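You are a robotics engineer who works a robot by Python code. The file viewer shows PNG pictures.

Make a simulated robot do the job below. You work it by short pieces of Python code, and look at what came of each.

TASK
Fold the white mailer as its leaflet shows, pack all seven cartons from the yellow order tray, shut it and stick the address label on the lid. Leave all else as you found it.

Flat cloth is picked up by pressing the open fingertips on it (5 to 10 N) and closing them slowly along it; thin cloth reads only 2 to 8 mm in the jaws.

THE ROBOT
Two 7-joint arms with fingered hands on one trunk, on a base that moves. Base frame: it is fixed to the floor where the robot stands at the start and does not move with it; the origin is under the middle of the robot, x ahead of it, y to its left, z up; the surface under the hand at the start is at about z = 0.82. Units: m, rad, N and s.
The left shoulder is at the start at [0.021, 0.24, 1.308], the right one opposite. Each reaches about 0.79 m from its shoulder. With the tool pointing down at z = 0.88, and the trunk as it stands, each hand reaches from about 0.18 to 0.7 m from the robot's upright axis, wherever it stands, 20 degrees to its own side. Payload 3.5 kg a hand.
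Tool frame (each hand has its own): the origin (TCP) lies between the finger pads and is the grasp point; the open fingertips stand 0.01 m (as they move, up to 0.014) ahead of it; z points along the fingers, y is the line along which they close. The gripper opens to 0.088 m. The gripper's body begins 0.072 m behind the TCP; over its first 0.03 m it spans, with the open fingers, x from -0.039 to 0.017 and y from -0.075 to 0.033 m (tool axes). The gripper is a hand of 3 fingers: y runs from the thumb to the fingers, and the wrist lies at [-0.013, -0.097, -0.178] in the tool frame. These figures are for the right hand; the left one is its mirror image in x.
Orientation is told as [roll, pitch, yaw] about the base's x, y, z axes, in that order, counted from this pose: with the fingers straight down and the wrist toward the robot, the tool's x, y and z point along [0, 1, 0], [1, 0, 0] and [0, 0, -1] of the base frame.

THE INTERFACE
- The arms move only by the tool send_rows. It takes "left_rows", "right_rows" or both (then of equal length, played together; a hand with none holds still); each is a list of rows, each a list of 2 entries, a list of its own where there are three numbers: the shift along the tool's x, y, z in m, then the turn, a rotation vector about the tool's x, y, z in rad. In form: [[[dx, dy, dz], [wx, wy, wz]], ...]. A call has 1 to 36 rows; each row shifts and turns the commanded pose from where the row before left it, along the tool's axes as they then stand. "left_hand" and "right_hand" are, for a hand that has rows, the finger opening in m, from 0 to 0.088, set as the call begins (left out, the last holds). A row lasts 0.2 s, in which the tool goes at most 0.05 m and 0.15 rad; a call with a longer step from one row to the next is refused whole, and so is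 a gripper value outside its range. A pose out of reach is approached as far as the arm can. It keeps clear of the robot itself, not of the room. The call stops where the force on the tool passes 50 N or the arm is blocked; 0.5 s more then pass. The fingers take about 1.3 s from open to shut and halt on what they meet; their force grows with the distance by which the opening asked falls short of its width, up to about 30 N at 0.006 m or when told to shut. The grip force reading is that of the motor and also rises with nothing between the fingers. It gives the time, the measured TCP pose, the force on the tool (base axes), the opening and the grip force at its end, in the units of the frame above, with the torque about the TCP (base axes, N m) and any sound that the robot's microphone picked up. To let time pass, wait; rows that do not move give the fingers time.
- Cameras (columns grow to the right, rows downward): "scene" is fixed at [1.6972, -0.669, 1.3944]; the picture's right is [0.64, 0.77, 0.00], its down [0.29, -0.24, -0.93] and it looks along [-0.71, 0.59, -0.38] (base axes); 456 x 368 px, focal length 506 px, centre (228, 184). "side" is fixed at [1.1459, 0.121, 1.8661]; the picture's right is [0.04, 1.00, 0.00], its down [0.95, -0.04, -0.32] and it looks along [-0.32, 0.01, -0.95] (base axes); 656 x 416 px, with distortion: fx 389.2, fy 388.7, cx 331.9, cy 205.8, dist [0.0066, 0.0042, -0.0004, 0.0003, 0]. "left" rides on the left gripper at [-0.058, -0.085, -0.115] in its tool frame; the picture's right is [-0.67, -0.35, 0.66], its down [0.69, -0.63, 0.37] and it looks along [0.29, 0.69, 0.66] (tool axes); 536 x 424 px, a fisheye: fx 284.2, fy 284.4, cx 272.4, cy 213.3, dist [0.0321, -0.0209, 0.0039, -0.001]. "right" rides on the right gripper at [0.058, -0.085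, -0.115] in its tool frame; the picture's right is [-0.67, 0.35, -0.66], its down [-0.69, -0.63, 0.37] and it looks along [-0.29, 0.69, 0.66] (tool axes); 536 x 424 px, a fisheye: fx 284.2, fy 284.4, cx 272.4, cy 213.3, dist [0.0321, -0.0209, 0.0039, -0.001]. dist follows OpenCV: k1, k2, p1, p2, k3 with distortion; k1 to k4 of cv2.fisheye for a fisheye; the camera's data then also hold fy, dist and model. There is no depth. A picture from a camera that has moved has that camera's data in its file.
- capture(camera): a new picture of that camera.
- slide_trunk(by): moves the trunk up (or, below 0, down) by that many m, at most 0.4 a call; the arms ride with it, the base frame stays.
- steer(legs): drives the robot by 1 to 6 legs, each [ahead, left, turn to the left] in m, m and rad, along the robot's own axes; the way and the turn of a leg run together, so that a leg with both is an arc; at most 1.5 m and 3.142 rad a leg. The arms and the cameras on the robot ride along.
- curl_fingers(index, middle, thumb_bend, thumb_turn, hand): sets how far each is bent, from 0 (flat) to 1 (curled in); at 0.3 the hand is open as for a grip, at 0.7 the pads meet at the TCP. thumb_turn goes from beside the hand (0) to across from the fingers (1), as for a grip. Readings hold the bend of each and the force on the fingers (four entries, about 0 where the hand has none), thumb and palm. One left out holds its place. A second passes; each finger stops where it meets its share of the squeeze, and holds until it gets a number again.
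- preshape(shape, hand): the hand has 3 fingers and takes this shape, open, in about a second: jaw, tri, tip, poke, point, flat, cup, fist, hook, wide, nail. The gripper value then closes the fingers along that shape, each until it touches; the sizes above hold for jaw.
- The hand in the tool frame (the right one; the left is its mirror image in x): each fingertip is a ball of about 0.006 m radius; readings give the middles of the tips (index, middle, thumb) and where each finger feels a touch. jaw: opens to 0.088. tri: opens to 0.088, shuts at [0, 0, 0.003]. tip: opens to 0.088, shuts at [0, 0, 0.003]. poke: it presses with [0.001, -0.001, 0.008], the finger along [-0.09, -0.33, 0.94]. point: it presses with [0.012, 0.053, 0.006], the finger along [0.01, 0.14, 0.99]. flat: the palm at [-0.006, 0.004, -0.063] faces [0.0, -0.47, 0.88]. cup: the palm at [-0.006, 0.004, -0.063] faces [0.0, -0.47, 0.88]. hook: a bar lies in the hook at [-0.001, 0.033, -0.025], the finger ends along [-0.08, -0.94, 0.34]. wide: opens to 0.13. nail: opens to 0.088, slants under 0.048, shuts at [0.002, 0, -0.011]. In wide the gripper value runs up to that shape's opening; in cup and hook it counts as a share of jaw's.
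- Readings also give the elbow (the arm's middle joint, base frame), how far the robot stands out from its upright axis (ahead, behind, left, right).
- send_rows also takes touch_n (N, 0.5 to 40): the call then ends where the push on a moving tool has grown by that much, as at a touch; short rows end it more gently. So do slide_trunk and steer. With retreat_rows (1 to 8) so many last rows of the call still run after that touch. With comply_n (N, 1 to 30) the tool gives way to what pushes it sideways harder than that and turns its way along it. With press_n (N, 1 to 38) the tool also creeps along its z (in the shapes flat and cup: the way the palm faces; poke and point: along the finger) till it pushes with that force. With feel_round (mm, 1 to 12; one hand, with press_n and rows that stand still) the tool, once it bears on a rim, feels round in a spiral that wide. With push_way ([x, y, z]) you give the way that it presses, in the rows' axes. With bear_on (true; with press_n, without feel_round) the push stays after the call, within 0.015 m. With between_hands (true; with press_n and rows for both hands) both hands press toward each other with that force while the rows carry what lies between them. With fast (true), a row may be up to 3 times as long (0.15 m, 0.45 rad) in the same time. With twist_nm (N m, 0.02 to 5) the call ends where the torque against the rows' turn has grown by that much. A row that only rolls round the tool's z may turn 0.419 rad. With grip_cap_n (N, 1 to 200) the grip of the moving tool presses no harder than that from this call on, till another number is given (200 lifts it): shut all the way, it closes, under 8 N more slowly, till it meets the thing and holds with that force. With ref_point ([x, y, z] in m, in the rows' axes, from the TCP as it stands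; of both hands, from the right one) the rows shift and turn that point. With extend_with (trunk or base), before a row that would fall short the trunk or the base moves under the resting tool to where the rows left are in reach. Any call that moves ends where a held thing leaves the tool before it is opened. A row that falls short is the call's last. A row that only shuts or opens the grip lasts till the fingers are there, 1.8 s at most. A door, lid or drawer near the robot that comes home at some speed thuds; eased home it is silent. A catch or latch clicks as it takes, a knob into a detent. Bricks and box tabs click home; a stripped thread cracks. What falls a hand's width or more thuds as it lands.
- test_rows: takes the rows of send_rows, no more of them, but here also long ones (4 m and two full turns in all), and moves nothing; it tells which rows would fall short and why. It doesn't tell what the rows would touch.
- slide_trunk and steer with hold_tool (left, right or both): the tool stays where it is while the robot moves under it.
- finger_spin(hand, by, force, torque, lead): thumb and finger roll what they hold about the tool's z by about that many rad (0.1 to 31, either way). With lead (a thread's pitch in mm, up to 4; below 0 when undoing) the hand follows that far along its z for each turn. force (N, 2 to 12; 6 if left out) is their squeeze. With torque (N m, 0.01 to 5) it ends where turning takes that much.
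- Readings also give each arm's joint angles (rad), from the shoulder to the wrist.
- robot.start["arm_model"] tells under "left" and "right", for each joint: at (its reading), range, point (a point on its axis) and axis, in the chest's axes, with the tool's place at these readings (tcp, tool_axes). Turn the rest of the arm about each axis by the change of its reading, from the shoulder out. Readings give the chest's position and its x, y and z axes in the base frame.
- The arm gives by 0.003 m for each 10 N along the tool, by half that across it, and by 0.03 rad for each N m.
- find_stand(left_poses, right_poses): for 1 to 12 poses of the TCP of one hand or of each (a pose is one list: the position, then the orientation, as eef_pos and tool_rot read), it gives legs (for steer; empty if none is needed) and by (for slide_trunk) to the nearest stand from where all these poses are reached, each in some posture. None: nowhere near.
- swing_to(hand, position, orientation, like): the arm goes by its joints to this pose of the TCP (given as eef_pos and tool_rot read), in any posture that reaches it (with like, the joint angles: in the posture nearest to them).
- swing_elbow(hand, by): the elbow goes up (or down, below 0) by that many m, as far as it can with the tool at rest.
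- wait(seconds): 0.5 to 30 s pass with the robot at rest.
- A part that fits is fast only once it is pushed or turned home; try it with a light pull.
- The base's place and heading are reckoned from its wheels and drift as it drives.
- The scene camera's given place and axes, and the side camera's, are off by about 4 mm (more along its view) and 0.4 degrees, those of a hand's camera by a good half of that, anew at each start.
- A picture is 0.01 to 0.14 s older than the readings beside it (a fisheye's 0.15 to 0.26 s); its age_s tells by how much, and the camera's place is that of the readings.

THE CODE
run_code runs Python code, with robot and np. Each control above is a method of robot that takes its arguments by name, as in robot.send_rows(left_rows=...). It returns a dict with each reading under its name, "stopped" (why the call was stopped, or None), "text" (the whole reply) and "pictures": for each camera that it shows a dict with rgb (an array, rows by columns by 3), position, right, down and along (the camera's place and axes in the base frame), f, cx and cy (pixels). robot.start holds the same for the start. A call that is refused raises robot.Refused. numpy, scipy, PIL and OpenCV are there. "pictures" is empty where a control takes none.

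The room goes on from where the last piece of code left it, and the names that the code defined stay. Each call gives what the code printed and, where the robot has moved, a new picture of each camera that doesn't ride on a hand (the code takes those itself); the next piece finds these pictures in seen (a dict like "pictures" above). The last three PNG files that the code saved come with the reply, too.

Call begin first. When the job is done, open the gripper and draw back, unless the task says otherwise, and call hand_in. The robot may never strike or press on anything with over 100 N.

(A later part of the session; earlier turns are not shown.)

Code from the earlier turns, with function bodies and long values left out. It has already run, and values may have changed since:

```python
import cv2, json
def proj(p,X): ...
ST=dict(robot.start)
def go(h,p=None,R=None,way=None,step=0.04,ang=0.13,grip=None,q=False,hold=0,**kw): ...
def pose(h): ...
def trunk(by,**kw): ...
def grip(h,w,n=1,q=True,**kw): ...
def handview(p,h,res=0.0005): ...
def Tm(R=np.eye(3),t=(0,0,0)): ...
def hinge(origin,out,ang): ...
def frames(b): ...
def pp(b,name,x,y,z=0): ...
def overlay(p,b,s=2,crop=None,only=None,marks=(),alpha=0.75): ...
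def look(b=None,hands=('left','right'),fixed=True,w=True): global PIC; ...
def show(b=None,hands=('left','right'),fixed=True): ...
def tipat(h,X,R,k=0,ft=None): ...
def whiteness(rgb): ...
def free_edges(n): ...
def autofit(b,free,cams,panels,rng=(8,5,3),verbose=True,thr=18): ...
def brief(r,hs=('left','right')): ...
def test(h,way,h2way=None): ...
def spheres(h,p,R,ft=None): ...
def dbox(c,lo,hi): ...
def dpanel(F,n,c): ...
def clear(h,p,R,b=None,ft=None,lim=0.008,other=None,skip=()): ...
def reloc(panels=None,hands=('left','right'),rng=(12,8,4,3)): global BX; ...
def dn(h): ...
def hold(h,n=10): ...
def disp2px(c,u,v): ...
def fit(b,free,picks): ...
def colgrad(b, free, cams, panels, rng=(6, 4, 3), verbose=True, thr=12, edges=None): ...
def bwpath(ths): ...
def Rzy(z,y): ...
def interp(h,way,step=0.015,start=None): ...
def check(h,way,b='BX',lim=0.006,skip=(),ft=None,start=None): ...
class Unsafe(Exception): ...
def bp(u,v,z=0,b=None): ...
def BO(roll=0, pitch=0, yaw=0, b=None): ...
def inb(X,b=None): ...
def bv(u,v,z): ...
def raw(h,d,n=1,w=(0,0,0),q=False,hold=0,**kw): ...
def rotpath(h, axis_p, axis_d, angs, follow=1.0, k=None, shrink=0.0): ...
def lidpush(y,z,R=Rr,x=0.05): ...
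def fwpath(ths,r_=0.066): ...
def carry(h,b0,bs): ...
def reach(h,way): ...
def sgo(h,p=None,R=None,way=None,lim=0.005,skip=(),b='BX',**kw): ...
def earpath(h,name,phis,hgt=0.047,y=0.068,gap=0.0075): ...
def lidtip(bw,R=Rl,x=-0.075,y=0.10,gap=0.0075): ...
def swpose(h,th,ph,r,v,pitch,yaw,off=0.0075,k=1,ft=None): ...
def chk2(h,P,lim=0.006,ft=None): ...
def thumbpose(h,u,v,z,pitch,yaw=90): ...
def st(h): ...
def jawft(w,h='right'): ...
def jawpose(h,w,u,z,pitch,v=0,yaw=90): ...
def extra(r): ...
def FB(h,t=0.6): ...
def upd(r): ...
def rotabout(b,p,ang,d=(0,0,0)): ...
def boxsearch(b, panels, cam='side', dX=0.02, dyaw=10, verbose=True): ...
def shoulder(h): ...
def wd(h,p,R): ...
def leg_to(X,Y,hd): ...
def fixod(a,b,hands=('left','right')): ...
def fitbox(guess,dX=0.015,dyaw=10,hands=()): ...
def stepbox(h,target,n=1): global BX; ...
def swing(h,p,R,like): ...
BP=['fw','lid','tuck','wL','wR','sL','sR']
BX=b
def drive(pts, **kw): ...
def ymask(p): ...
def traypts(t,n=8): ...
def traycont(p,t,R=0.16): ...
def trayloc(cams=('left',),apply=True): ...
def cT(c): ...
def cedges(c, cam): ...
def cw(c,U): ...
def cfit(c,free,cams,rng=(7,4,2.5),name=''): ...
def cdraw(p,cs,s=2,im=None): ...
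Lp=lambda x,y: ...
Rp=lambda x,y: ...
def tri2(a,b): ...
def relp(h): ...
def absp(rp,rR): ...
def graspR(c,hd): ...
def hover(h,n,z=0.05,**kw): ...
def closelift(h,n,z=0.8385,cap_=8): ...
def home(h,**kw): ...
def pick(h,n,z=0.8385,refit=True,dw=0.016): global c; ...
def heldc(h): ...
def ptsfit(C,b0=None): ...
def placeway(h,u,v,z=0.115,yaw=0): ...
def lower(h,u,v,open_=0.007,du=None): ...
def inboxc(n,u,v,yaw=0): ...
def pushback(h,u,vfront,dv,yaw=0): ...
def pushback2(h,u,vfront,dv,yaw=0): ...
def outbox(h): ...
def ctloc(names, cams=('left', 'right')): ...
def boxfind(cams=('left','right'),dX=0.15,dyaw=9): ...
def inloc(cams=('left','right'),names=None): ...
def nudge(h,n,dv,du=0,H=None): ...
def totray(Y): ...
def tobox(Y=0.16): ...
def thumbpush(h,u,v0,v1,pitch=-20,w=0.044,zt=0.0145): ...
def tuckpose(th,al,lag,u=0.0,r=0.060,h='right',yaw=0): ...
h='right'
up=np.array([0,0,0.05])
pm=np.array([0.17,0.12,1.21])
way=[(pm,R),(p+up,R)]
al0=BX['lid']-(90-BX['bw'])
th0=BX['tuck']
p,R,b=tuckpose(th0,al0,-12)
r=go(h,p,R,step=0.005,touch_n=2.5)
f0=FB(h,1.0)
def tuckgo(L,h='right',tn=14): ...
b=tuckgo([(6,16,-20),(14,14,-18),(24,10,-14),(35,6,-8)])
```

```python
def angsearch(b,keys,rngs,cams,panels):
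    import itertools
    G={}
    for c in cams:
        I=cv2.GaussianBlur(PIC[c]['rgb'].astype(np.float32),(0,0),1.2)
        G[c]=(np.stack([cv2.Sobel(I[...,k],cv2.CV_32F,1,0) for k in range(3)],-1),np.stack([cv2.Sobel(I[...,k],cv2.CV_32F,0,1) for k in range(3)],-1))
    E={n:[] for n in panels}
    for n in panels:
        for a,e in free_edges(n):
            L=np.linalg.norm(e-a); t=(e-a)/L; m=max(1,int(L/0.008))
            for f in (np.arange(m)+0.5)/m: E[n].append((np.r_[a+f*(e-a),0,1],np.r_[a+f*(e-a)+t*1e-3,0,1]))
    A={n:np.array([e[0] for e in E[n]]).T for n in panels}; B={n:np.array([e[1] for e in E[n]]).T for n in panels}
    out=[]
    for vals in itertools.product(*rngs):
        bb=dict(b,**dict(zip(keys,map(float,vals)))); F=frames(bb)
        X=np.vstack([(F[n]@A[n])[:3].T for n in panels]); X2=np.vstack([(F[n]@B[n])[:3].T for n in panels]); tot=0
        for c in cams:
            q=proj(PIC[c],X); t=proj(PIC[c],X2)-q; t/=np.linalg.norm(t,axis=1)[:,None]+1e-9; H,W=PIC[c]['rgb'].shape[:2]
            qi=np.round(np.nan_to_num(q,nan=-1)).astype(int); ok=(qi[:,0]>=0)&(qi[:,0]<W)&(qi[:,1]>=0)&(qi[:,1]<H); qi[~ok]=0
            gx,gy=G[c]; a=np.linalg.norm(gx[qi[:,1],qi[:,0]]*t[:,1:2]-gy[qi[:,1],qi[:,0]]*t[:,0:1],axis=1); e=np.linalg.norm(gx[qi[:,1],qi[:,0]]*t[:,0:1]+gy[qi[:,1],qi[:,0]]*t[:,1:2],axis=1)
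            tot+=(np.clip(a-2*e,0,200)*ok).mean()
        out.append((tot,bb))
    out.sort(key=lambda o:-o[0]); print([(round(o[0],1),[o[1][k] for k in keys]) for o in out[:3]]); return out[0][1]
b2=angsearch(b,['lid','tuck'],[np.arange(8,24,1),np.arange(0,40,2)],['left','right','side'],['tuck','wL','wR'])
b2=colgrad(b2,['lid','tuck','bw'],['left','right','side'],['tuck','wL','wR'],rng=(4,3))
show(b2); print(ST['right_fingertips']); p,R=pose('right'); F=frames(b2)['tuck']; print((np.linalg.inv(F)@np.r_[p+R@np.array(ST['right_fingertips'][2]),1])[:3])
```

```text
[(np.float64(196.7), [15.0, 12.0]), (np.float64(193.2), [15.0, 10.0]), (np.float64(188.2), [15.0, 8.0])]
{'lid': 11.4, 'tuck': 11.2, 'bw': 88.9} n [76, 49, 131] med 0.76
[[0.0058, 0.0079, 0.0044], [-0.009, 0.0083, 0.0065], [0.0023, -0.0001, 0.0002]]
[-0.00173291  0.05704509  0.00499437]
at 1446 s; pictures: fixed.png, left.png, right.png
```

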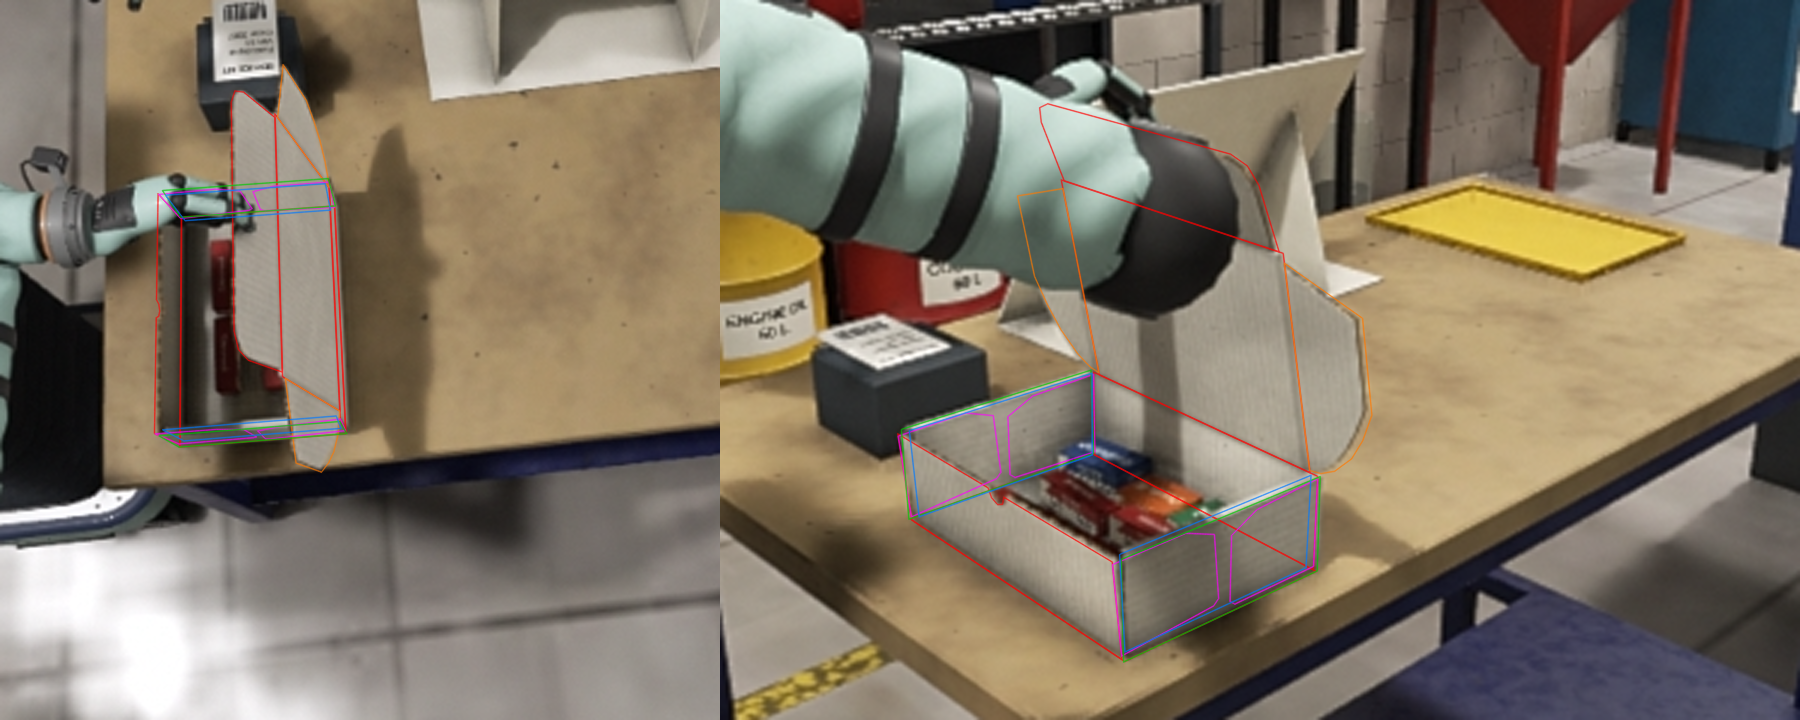

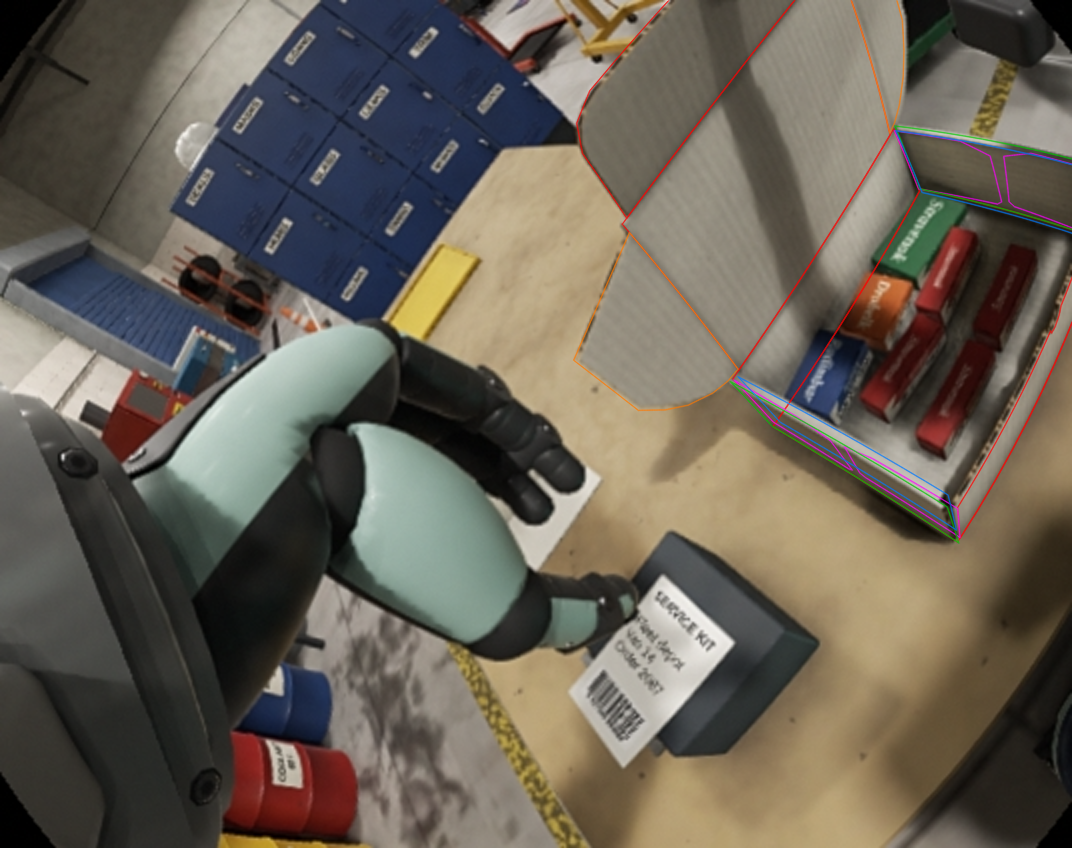

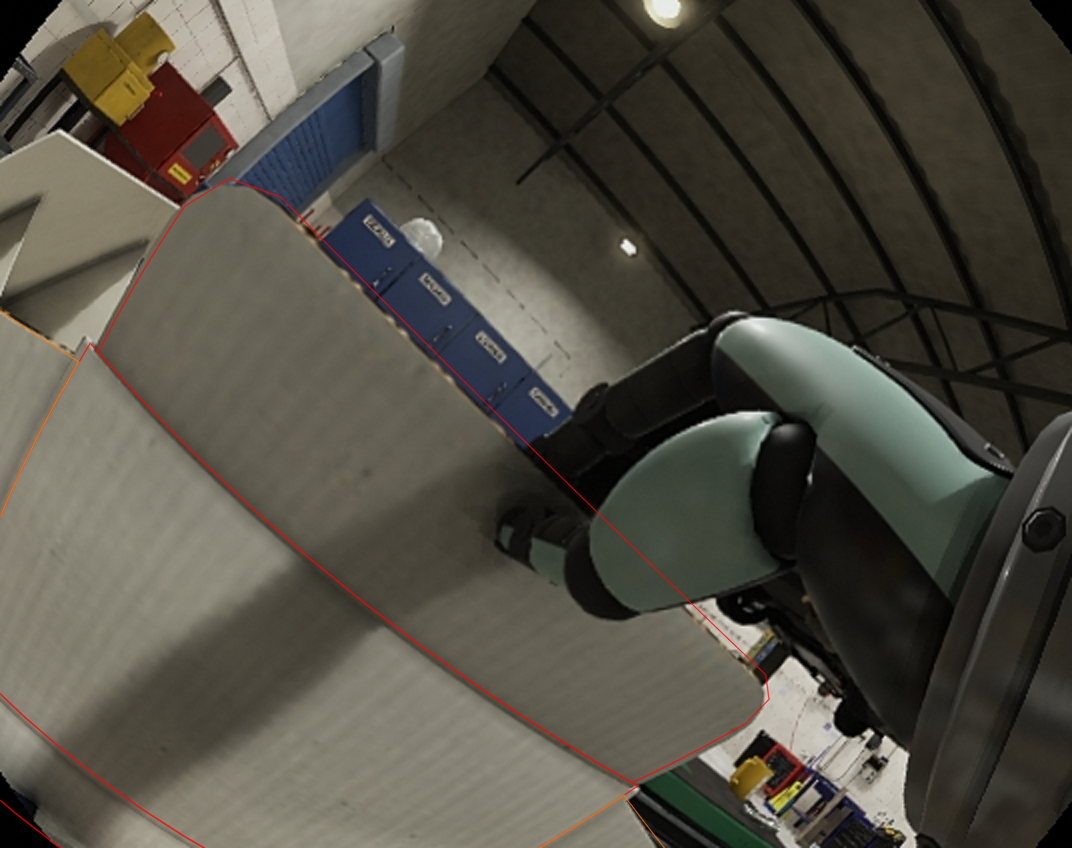

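```python
def tuckgo(L,h='right',tn=8,u=-0.0015,r=0.06):
    for th,al,lag in L:
        p,R,b=tuckpose(th,al,lag,u=u,r=r)
        r_=go(h,p,R,step=0.005,ang=0.04,q=True,touch_n=tn)
        print(th,al,lag,'F',FB(h,0.6),ST[h+'_finger forces'][:5],r_['stopped'])
        if r_['stopped']: break
    return b
b=tuckgo([(38,11,-6),(44,10,-2),(50,8,2),(56,6,4)])
look(b,fixed=True)
b2=angsearch(b,['lid','tuck'],[np.arange(4,24,1.5),np.arange(10,70,3)],['left','right','side'],['tuck','wL','wR'])
b2=colgrad(b2,['lid','tuck'],['left','right','side'],['tuck','wL','wR'],rng=(4,3)); show(b2)
```

```text
38 11 -6 F [ 2.1 -5.4 18.8] [17.4, 11.2, 0.0, 0.1, 23.9] None
44 10 -2 F [ 5.3 -6.2 21.5] [18.1, 12.6, 0.0, 0.1, 24.1] None
50 8 2 F [ 4.3 -3.1 12.7] [16.3, 11.8, 0.1, 0.0, 20.3] None
56 6 4 F [ 1.5 -1.9  9.7] [15.9, 11.4, 0.0, 0.0, 20.6] None
[(np.float64(174.7), [10.0, 49.0]), (np.float64(159.6), [10.0, 46.0]), (np.float64(158.5), [11.5, 43.0])]
{'lid': 9.2, 'tuck': 49.3} n [73, 50, 123] med 1.17
at 1453 s; pictures: scene, side, fixed.png, left.png, right.png
```

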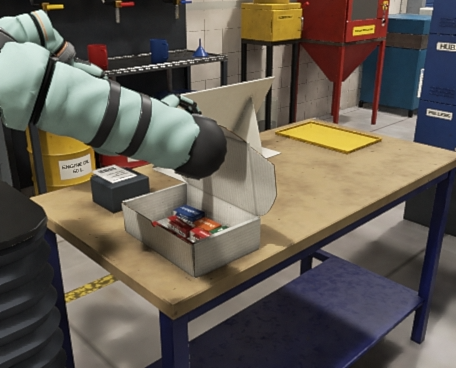

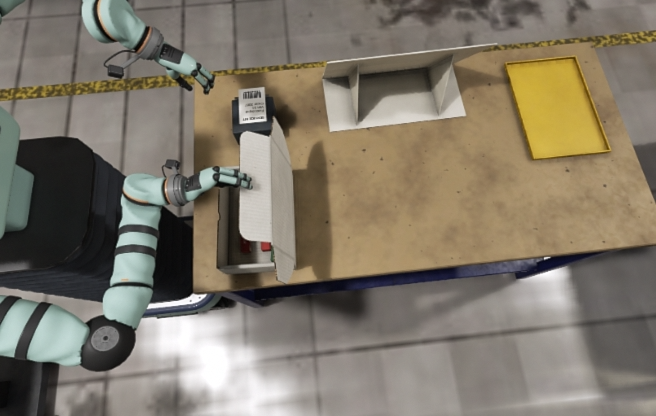

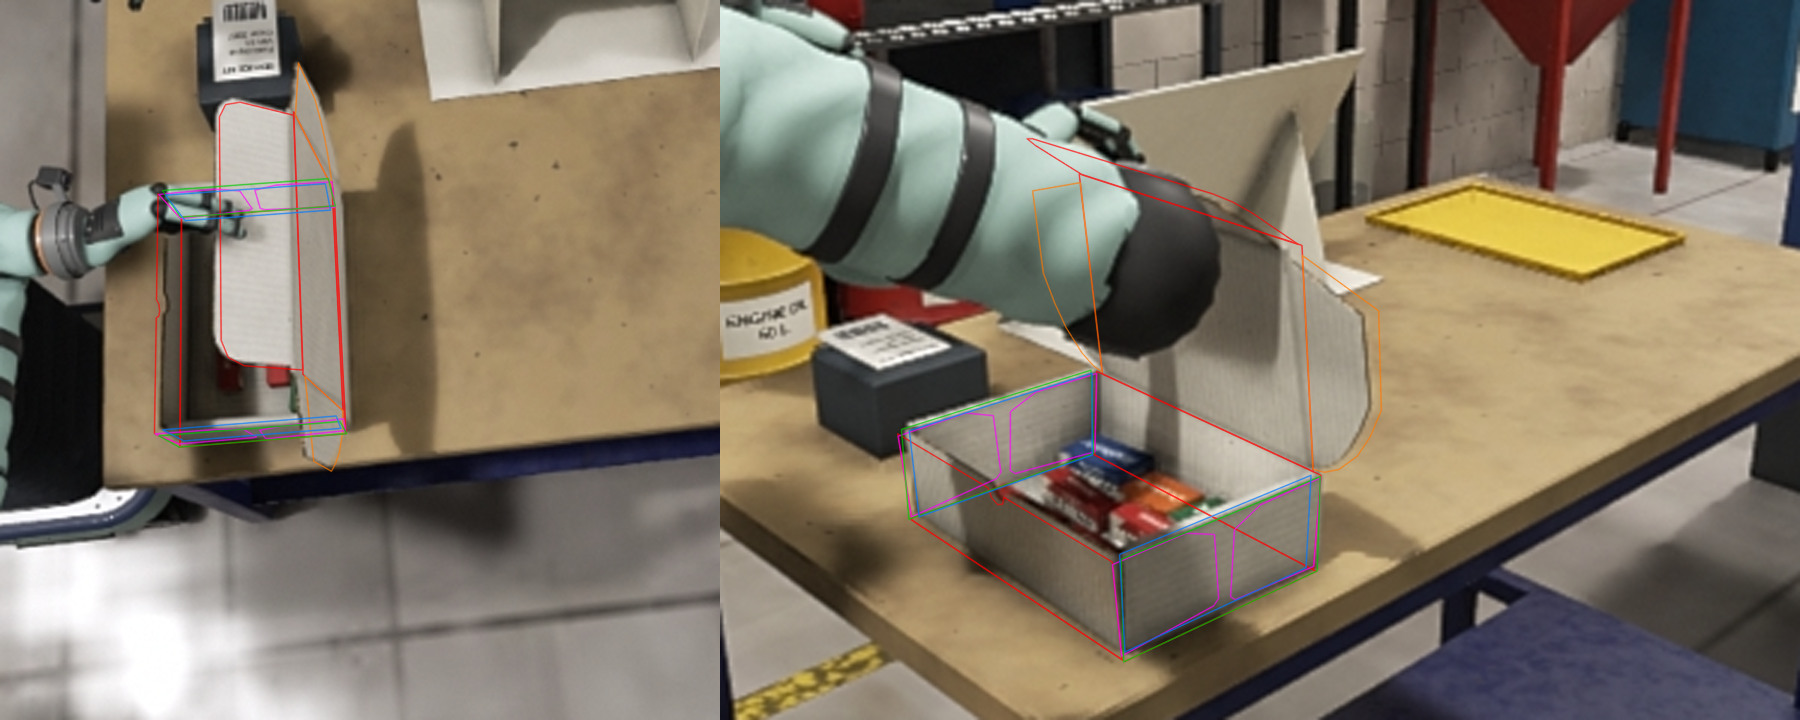

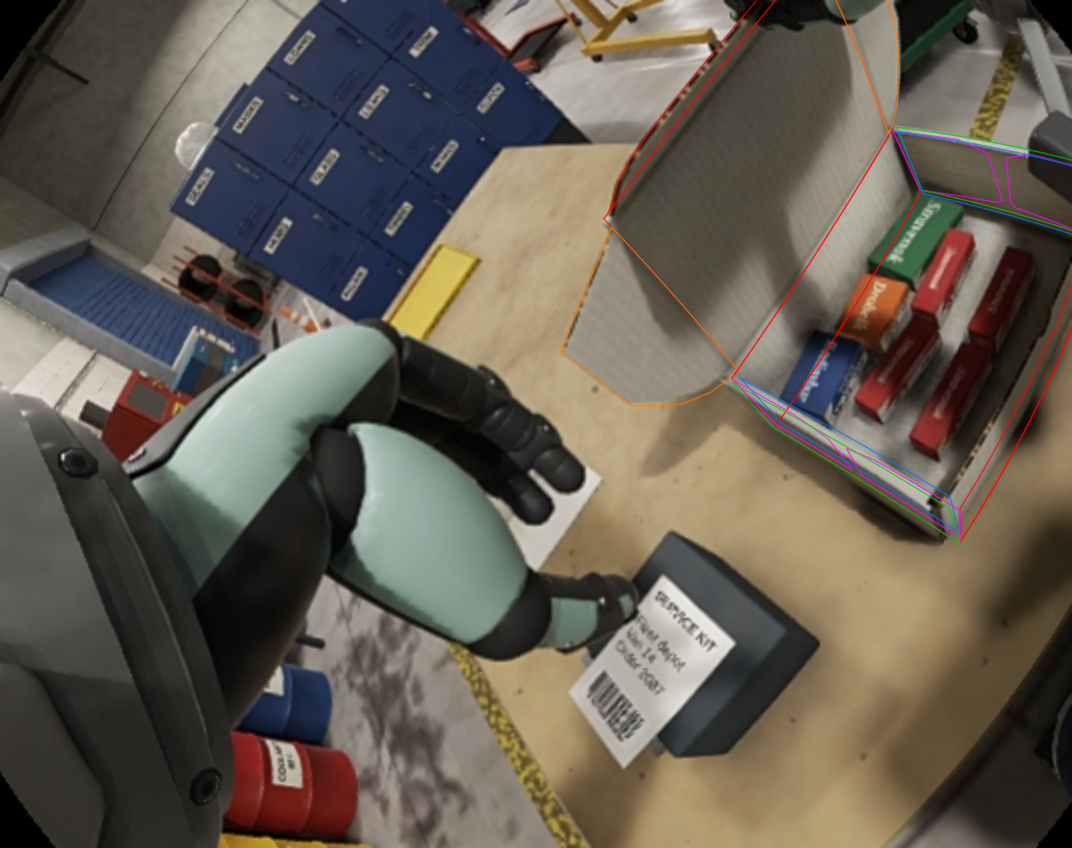

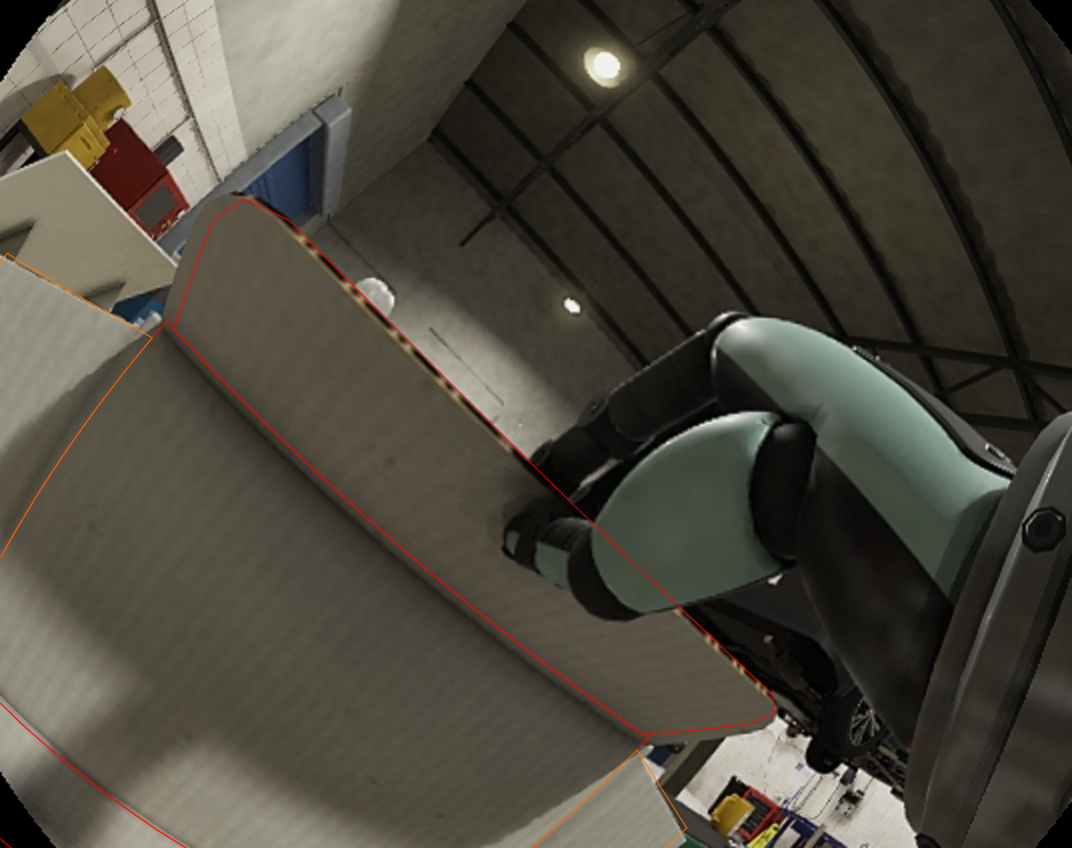

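```python
b=tuckgo([(66,5,8),(76,4,11),(86,3,14),(96,3,17)],r=0.058)
look(b,fixed=True)
b2=angsearch(dict(b,X=BX['X']+0.004),['lid','tuck'],[np.arange(0,16,1.5),np.arange(75,110,3)],['left','right','side'],['tuck','wL','wR'])
b2=colgrad(b2,['X','Y','yaw','lid','tuck'],['left','right','side'],BP,rng=(5,4,3)); show(b2)
```

```text
66 5 8 F [-2.1 -1.8  9.2] [15.8, 11.1, 0.0, 0.0, 19.9] None
76 4 11 F [ 0.6 -1.7  7.8] [15.7, 12.7, 0.0, 0.0, 19.5] None
86 3 14 F [ 0.5 -1.3  7.4] [15.6, 13.0, 0.0, 0.0, 20.1] None
96 3 17 F [-1.6 -1.2  7.4] [14.4, 12.7, 0.0, 0.0, 19.7] None
[(np.float64(123.8), [7.5, 87.0]), (np.float64(118.5), [9.0, 81.0]), (np.float64(117.6), [7.5, 84.0])]
{'X': 0.1854, 'Y': 0.1613, 'yaw': 266.1, 'lid': 5.8, 'tuck': 89.7} n [85, 50, 155] med 0.93
at 1460 s; pictures: scene, side, fixed.png, left.png, right.png
```

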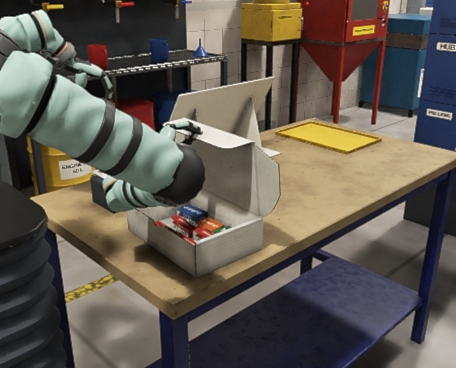

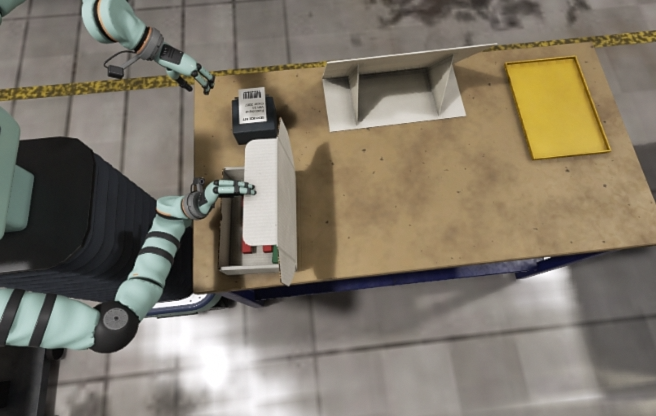

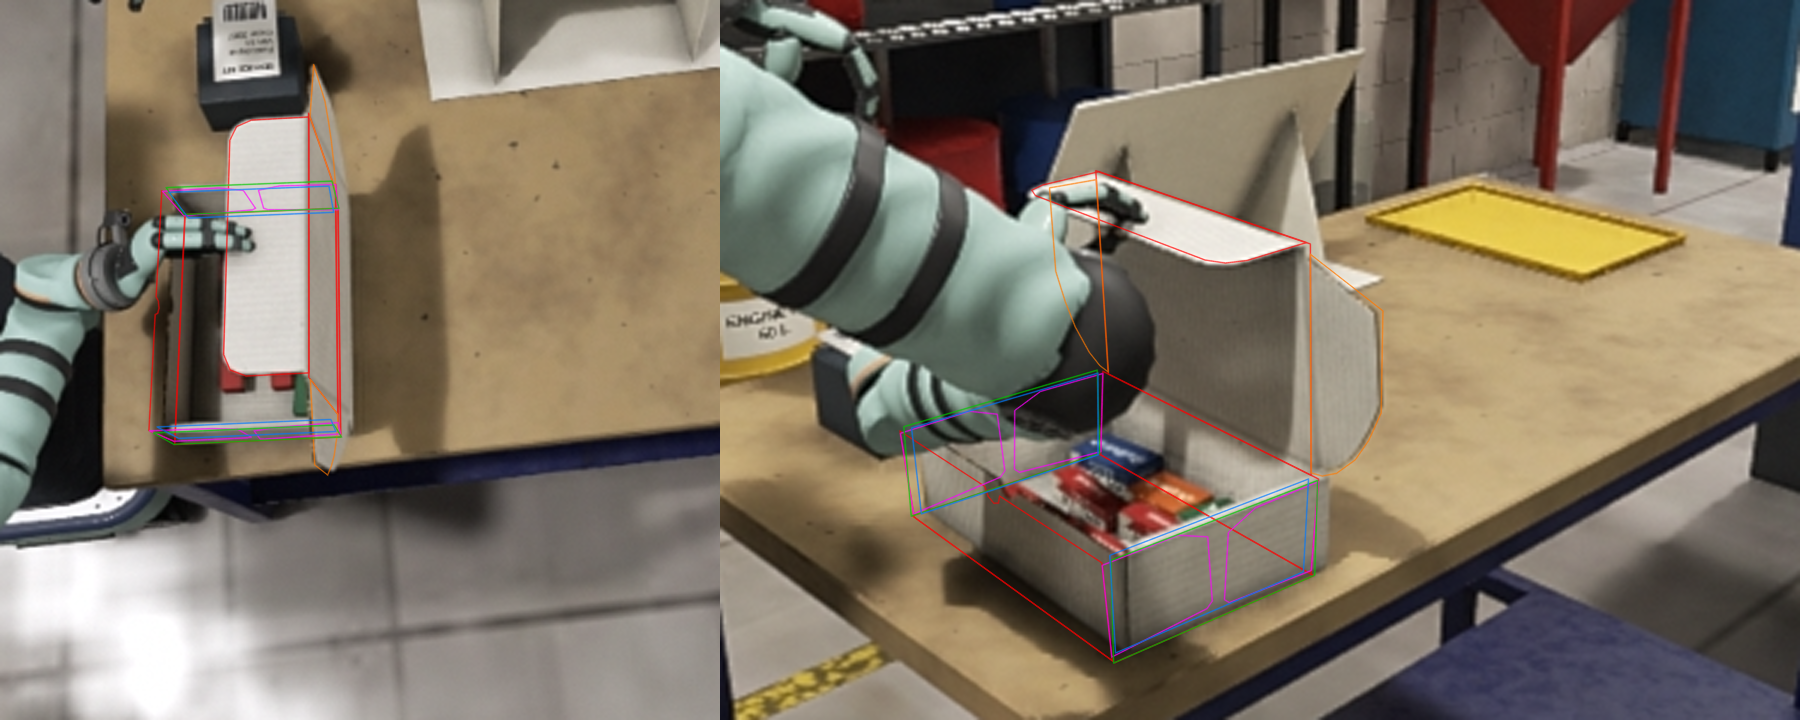

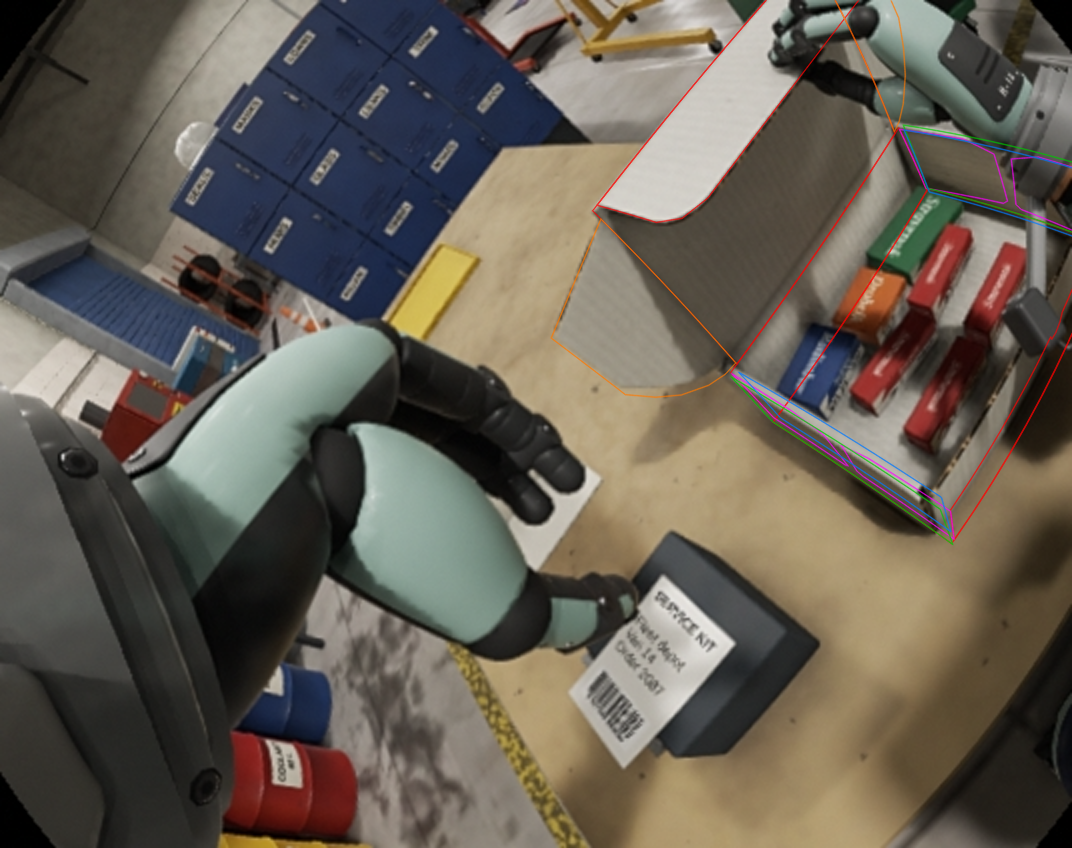

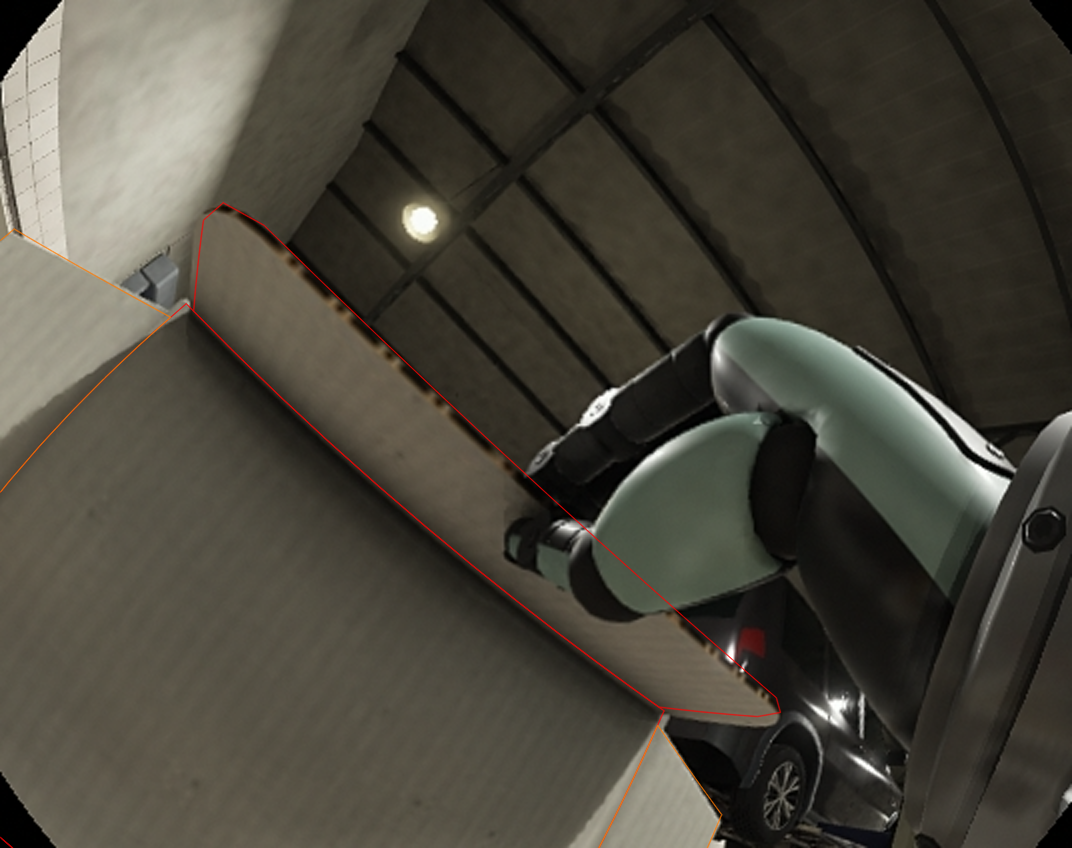

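```python
BX['X']+=0.010
b=tuckgo([(102,6,20),(107,6,23)],r=0.058)
look(b,fixed=True)
b2=angsearch(b,['X','lid','tuck'],[BX['X']+np.arange(-0.004,0.0121,0.004),np.arange(4,18,1.5),np.arange(88,112,3)],['left','right','side'],BP)
b2=colgrad(b2,['X','Y','yaw','lid','tuck'],['left','right','side'],BP,rng=(4,3)); show(b2)
```

```text
102 6 20 F [ 1.8 -1.3  7.5] [14.9, 14.0, 0.0, 0.1, 21.2] None
107 6 23 F [ 2.3 -1.3  7.4] [15.4, 14.6, 0.0, 0.1, 22.1] None
Traceback (most recent call last):
  File "code196", line 4, in <module>
    b2=angsearch(b,['X','lid','tuck'],[BX['X']+np.arange(-0.004,0.0121,0.004),np.arange(4,18,1.5),np.arange(88,112,3)],['left','right','side'],BP)
  File "code193", line 16, in angsearch
    X=np.vstack([(F[n]@A[n])[:3].T for n in panels]); X2=np.vstack([(F[n]@B[n])[:3].T for n in panels]); tot=0
                  ~~~~^~~~~
ValueError: matmul: Input operand 1 has a mismatch in its core dimension 0, with gufunc signature (n?,k),(k,m?)->(n?,m?) (size 0 is different from 4)
at 1464 s; pictures: scene, side, fixed.png, left.png, right.png
```

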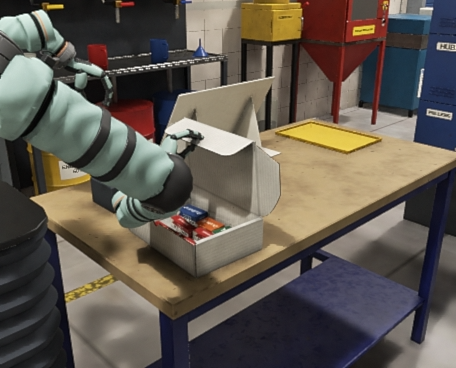

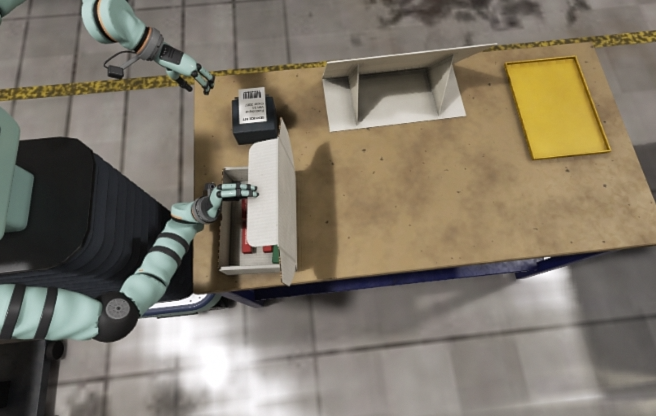

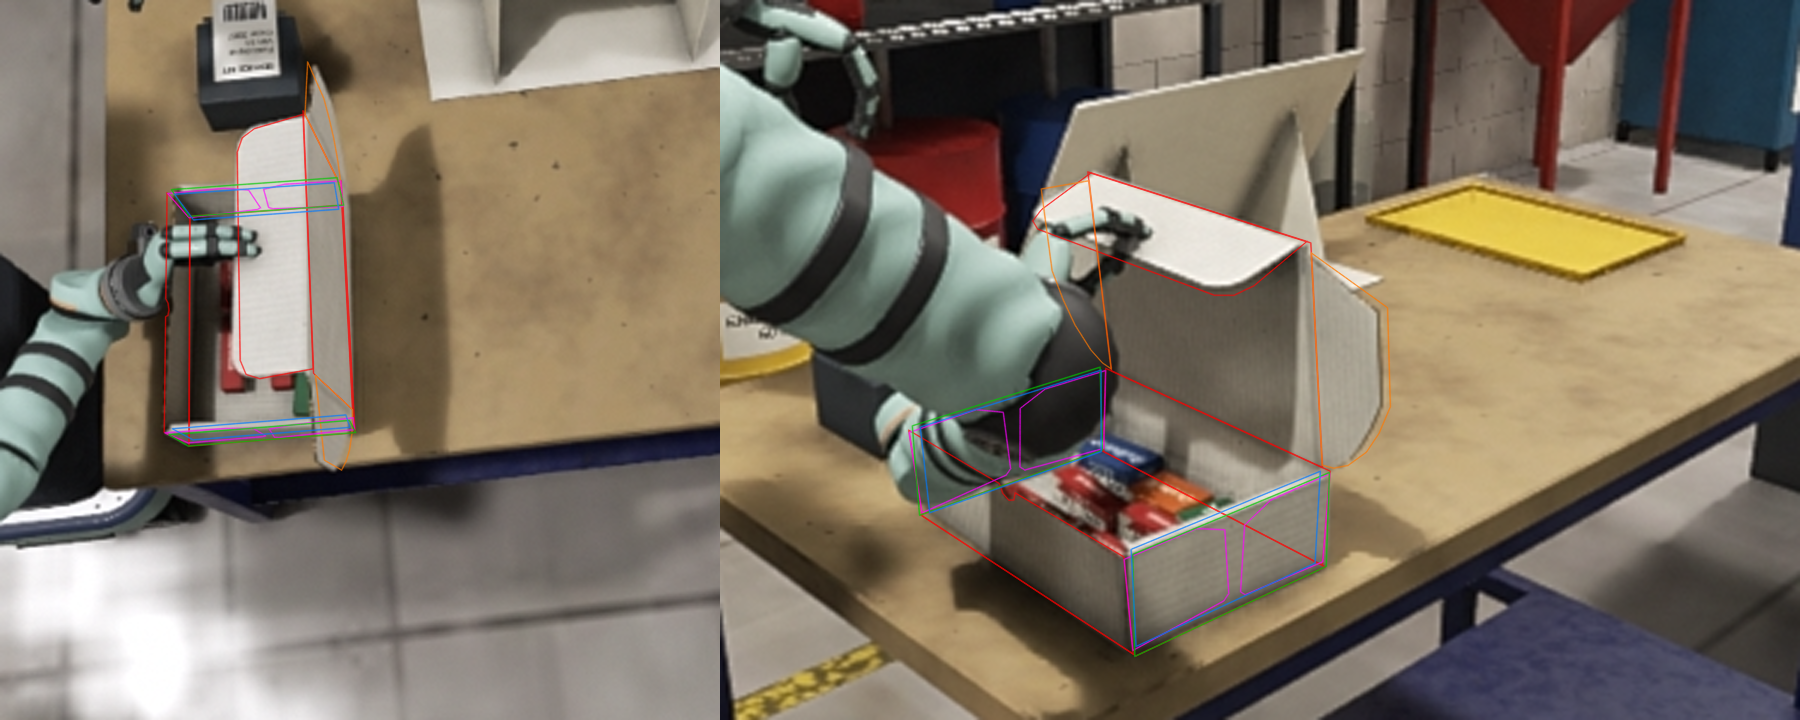

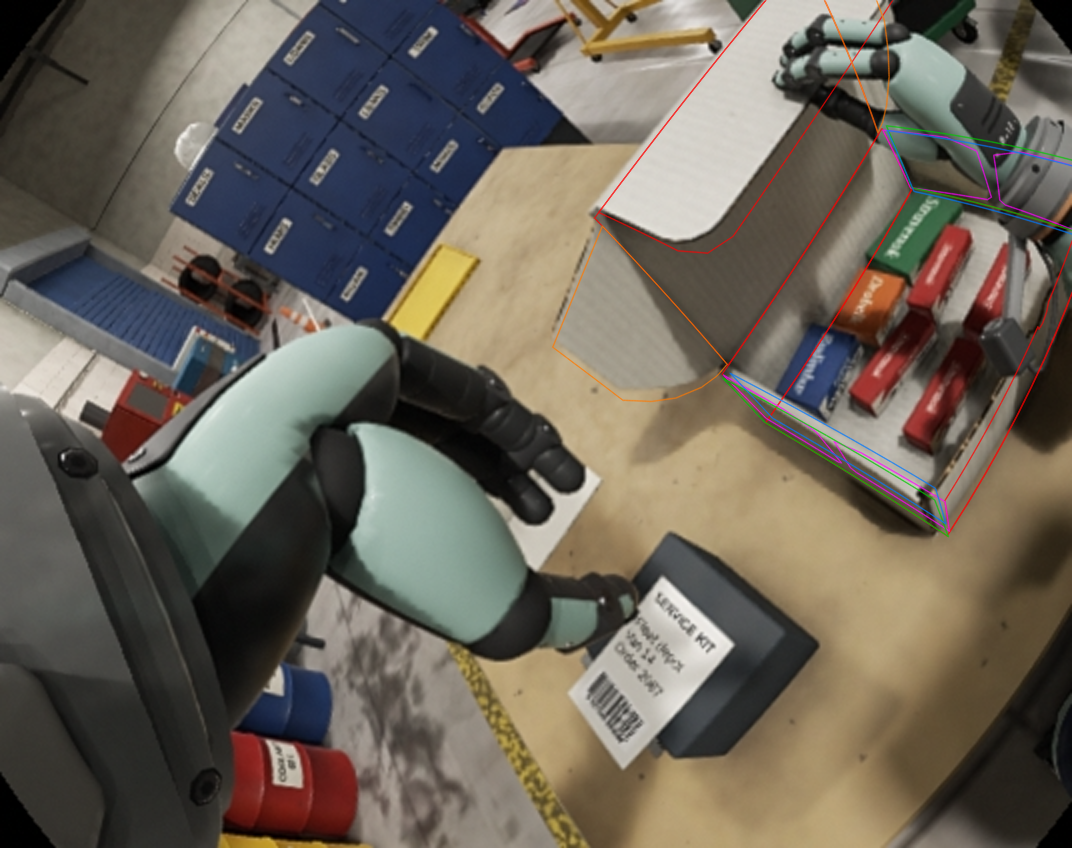

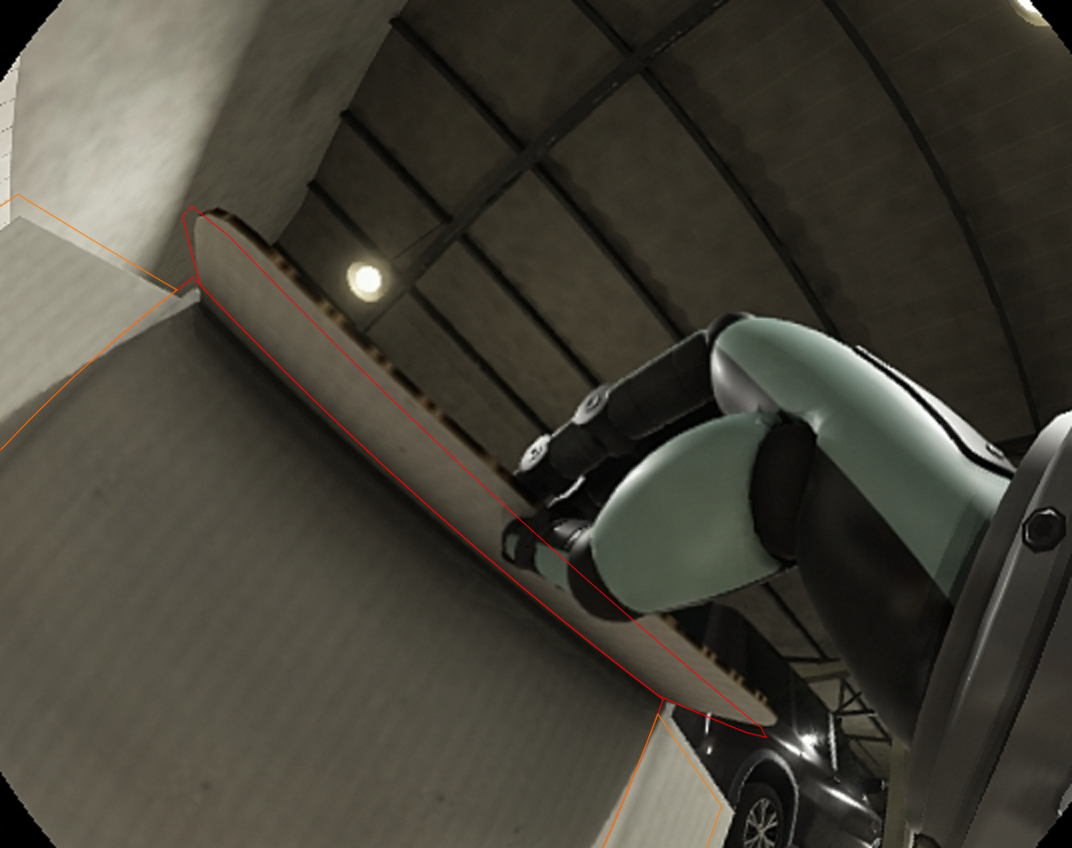

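```python
FP=['fw','tuck','wL','wR']
for a in [(95,4,17),(85,3,13),(76,2,10),(70,1,8),(64,0,6),(58,0,4)]:
    b=tuckgo([a],r=0.058); f=FB('right',0.6)
    if f[2]<1.0: break
h='right'; grip(h,0.03,n=4)
p,R=pose(h); r=go(h,p-R[:,2]*0.05,R,step=0.01,touch_n=3)
look(b,fixed=True)
b2=angsearch(b,['X','lid','tuck'],[BX['X']+np.arange(-0.004,0.0121,0.004),np.arange(-3,12,1.5),np.arange(50,85,3)],['left','right','side'],FP)
b2=colgrad(b2,['X','Y','yaw','lid','tuck'],['left','right','side'],FP,rng=(5,4,3)); show(b2)
```

```text
95 4 17 F [ 2.7 -0.2  4.4] [13.7, 11.6, 0.0, 0.0, 20.8] None
85 3 13 F [ 2.7 -0.1  2.8] [13.6, 10.3, 0.0, 0.0, 20.8] None
76 2 10 F [2.2 0.4 2.4] [13.3, 10.4, 0.0, 0.1, 21.0] None
70 1 8 F [0.7 0.3 1.5] [13.3, 9.6, 0.0, 0.0, 21.2] None
64 0 6 F [1.5 0.5 1.6] [13.3, 9.5, 0.0, 0.0, 21.4] None
58 0 4 F [-0.1  0.8 -0.2] [12.6, 9.1, 0.0, 0.0, 21.5] None
t=1482.6 stop=None
 r p=[0.2024, 0.1636, 1.1403] rpy=[0.3, -53.7, -2.5] F=[-0.5, -0.1, 0.1] w=0.0301 g=0.2 ff=[0.0, 0.1, 0.0, 0.0, 0.1, 0.0] q=[1.05, 0.59, -1.28, 2.02, 0.2, -1.99, 2.21] el=[-0.02, -0.13, 1.17]
[(np.float64(161.8), [0.1923, 0.0, 62.0]), (np.float64(158.9), [0.1963, 1.5, 59.0]), (np.float64(154.0), [0.1923, 0.0, 65.0])]
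{'X': 0.1975, 'Y': 0.163, 'yaw': 266.0, 'lid': 2.2, 'tuck': 59.2} n [109, 46, 158] med 0.45
at 1483 s; pictures: scene, side, fixed.png, left.png, right.png
```

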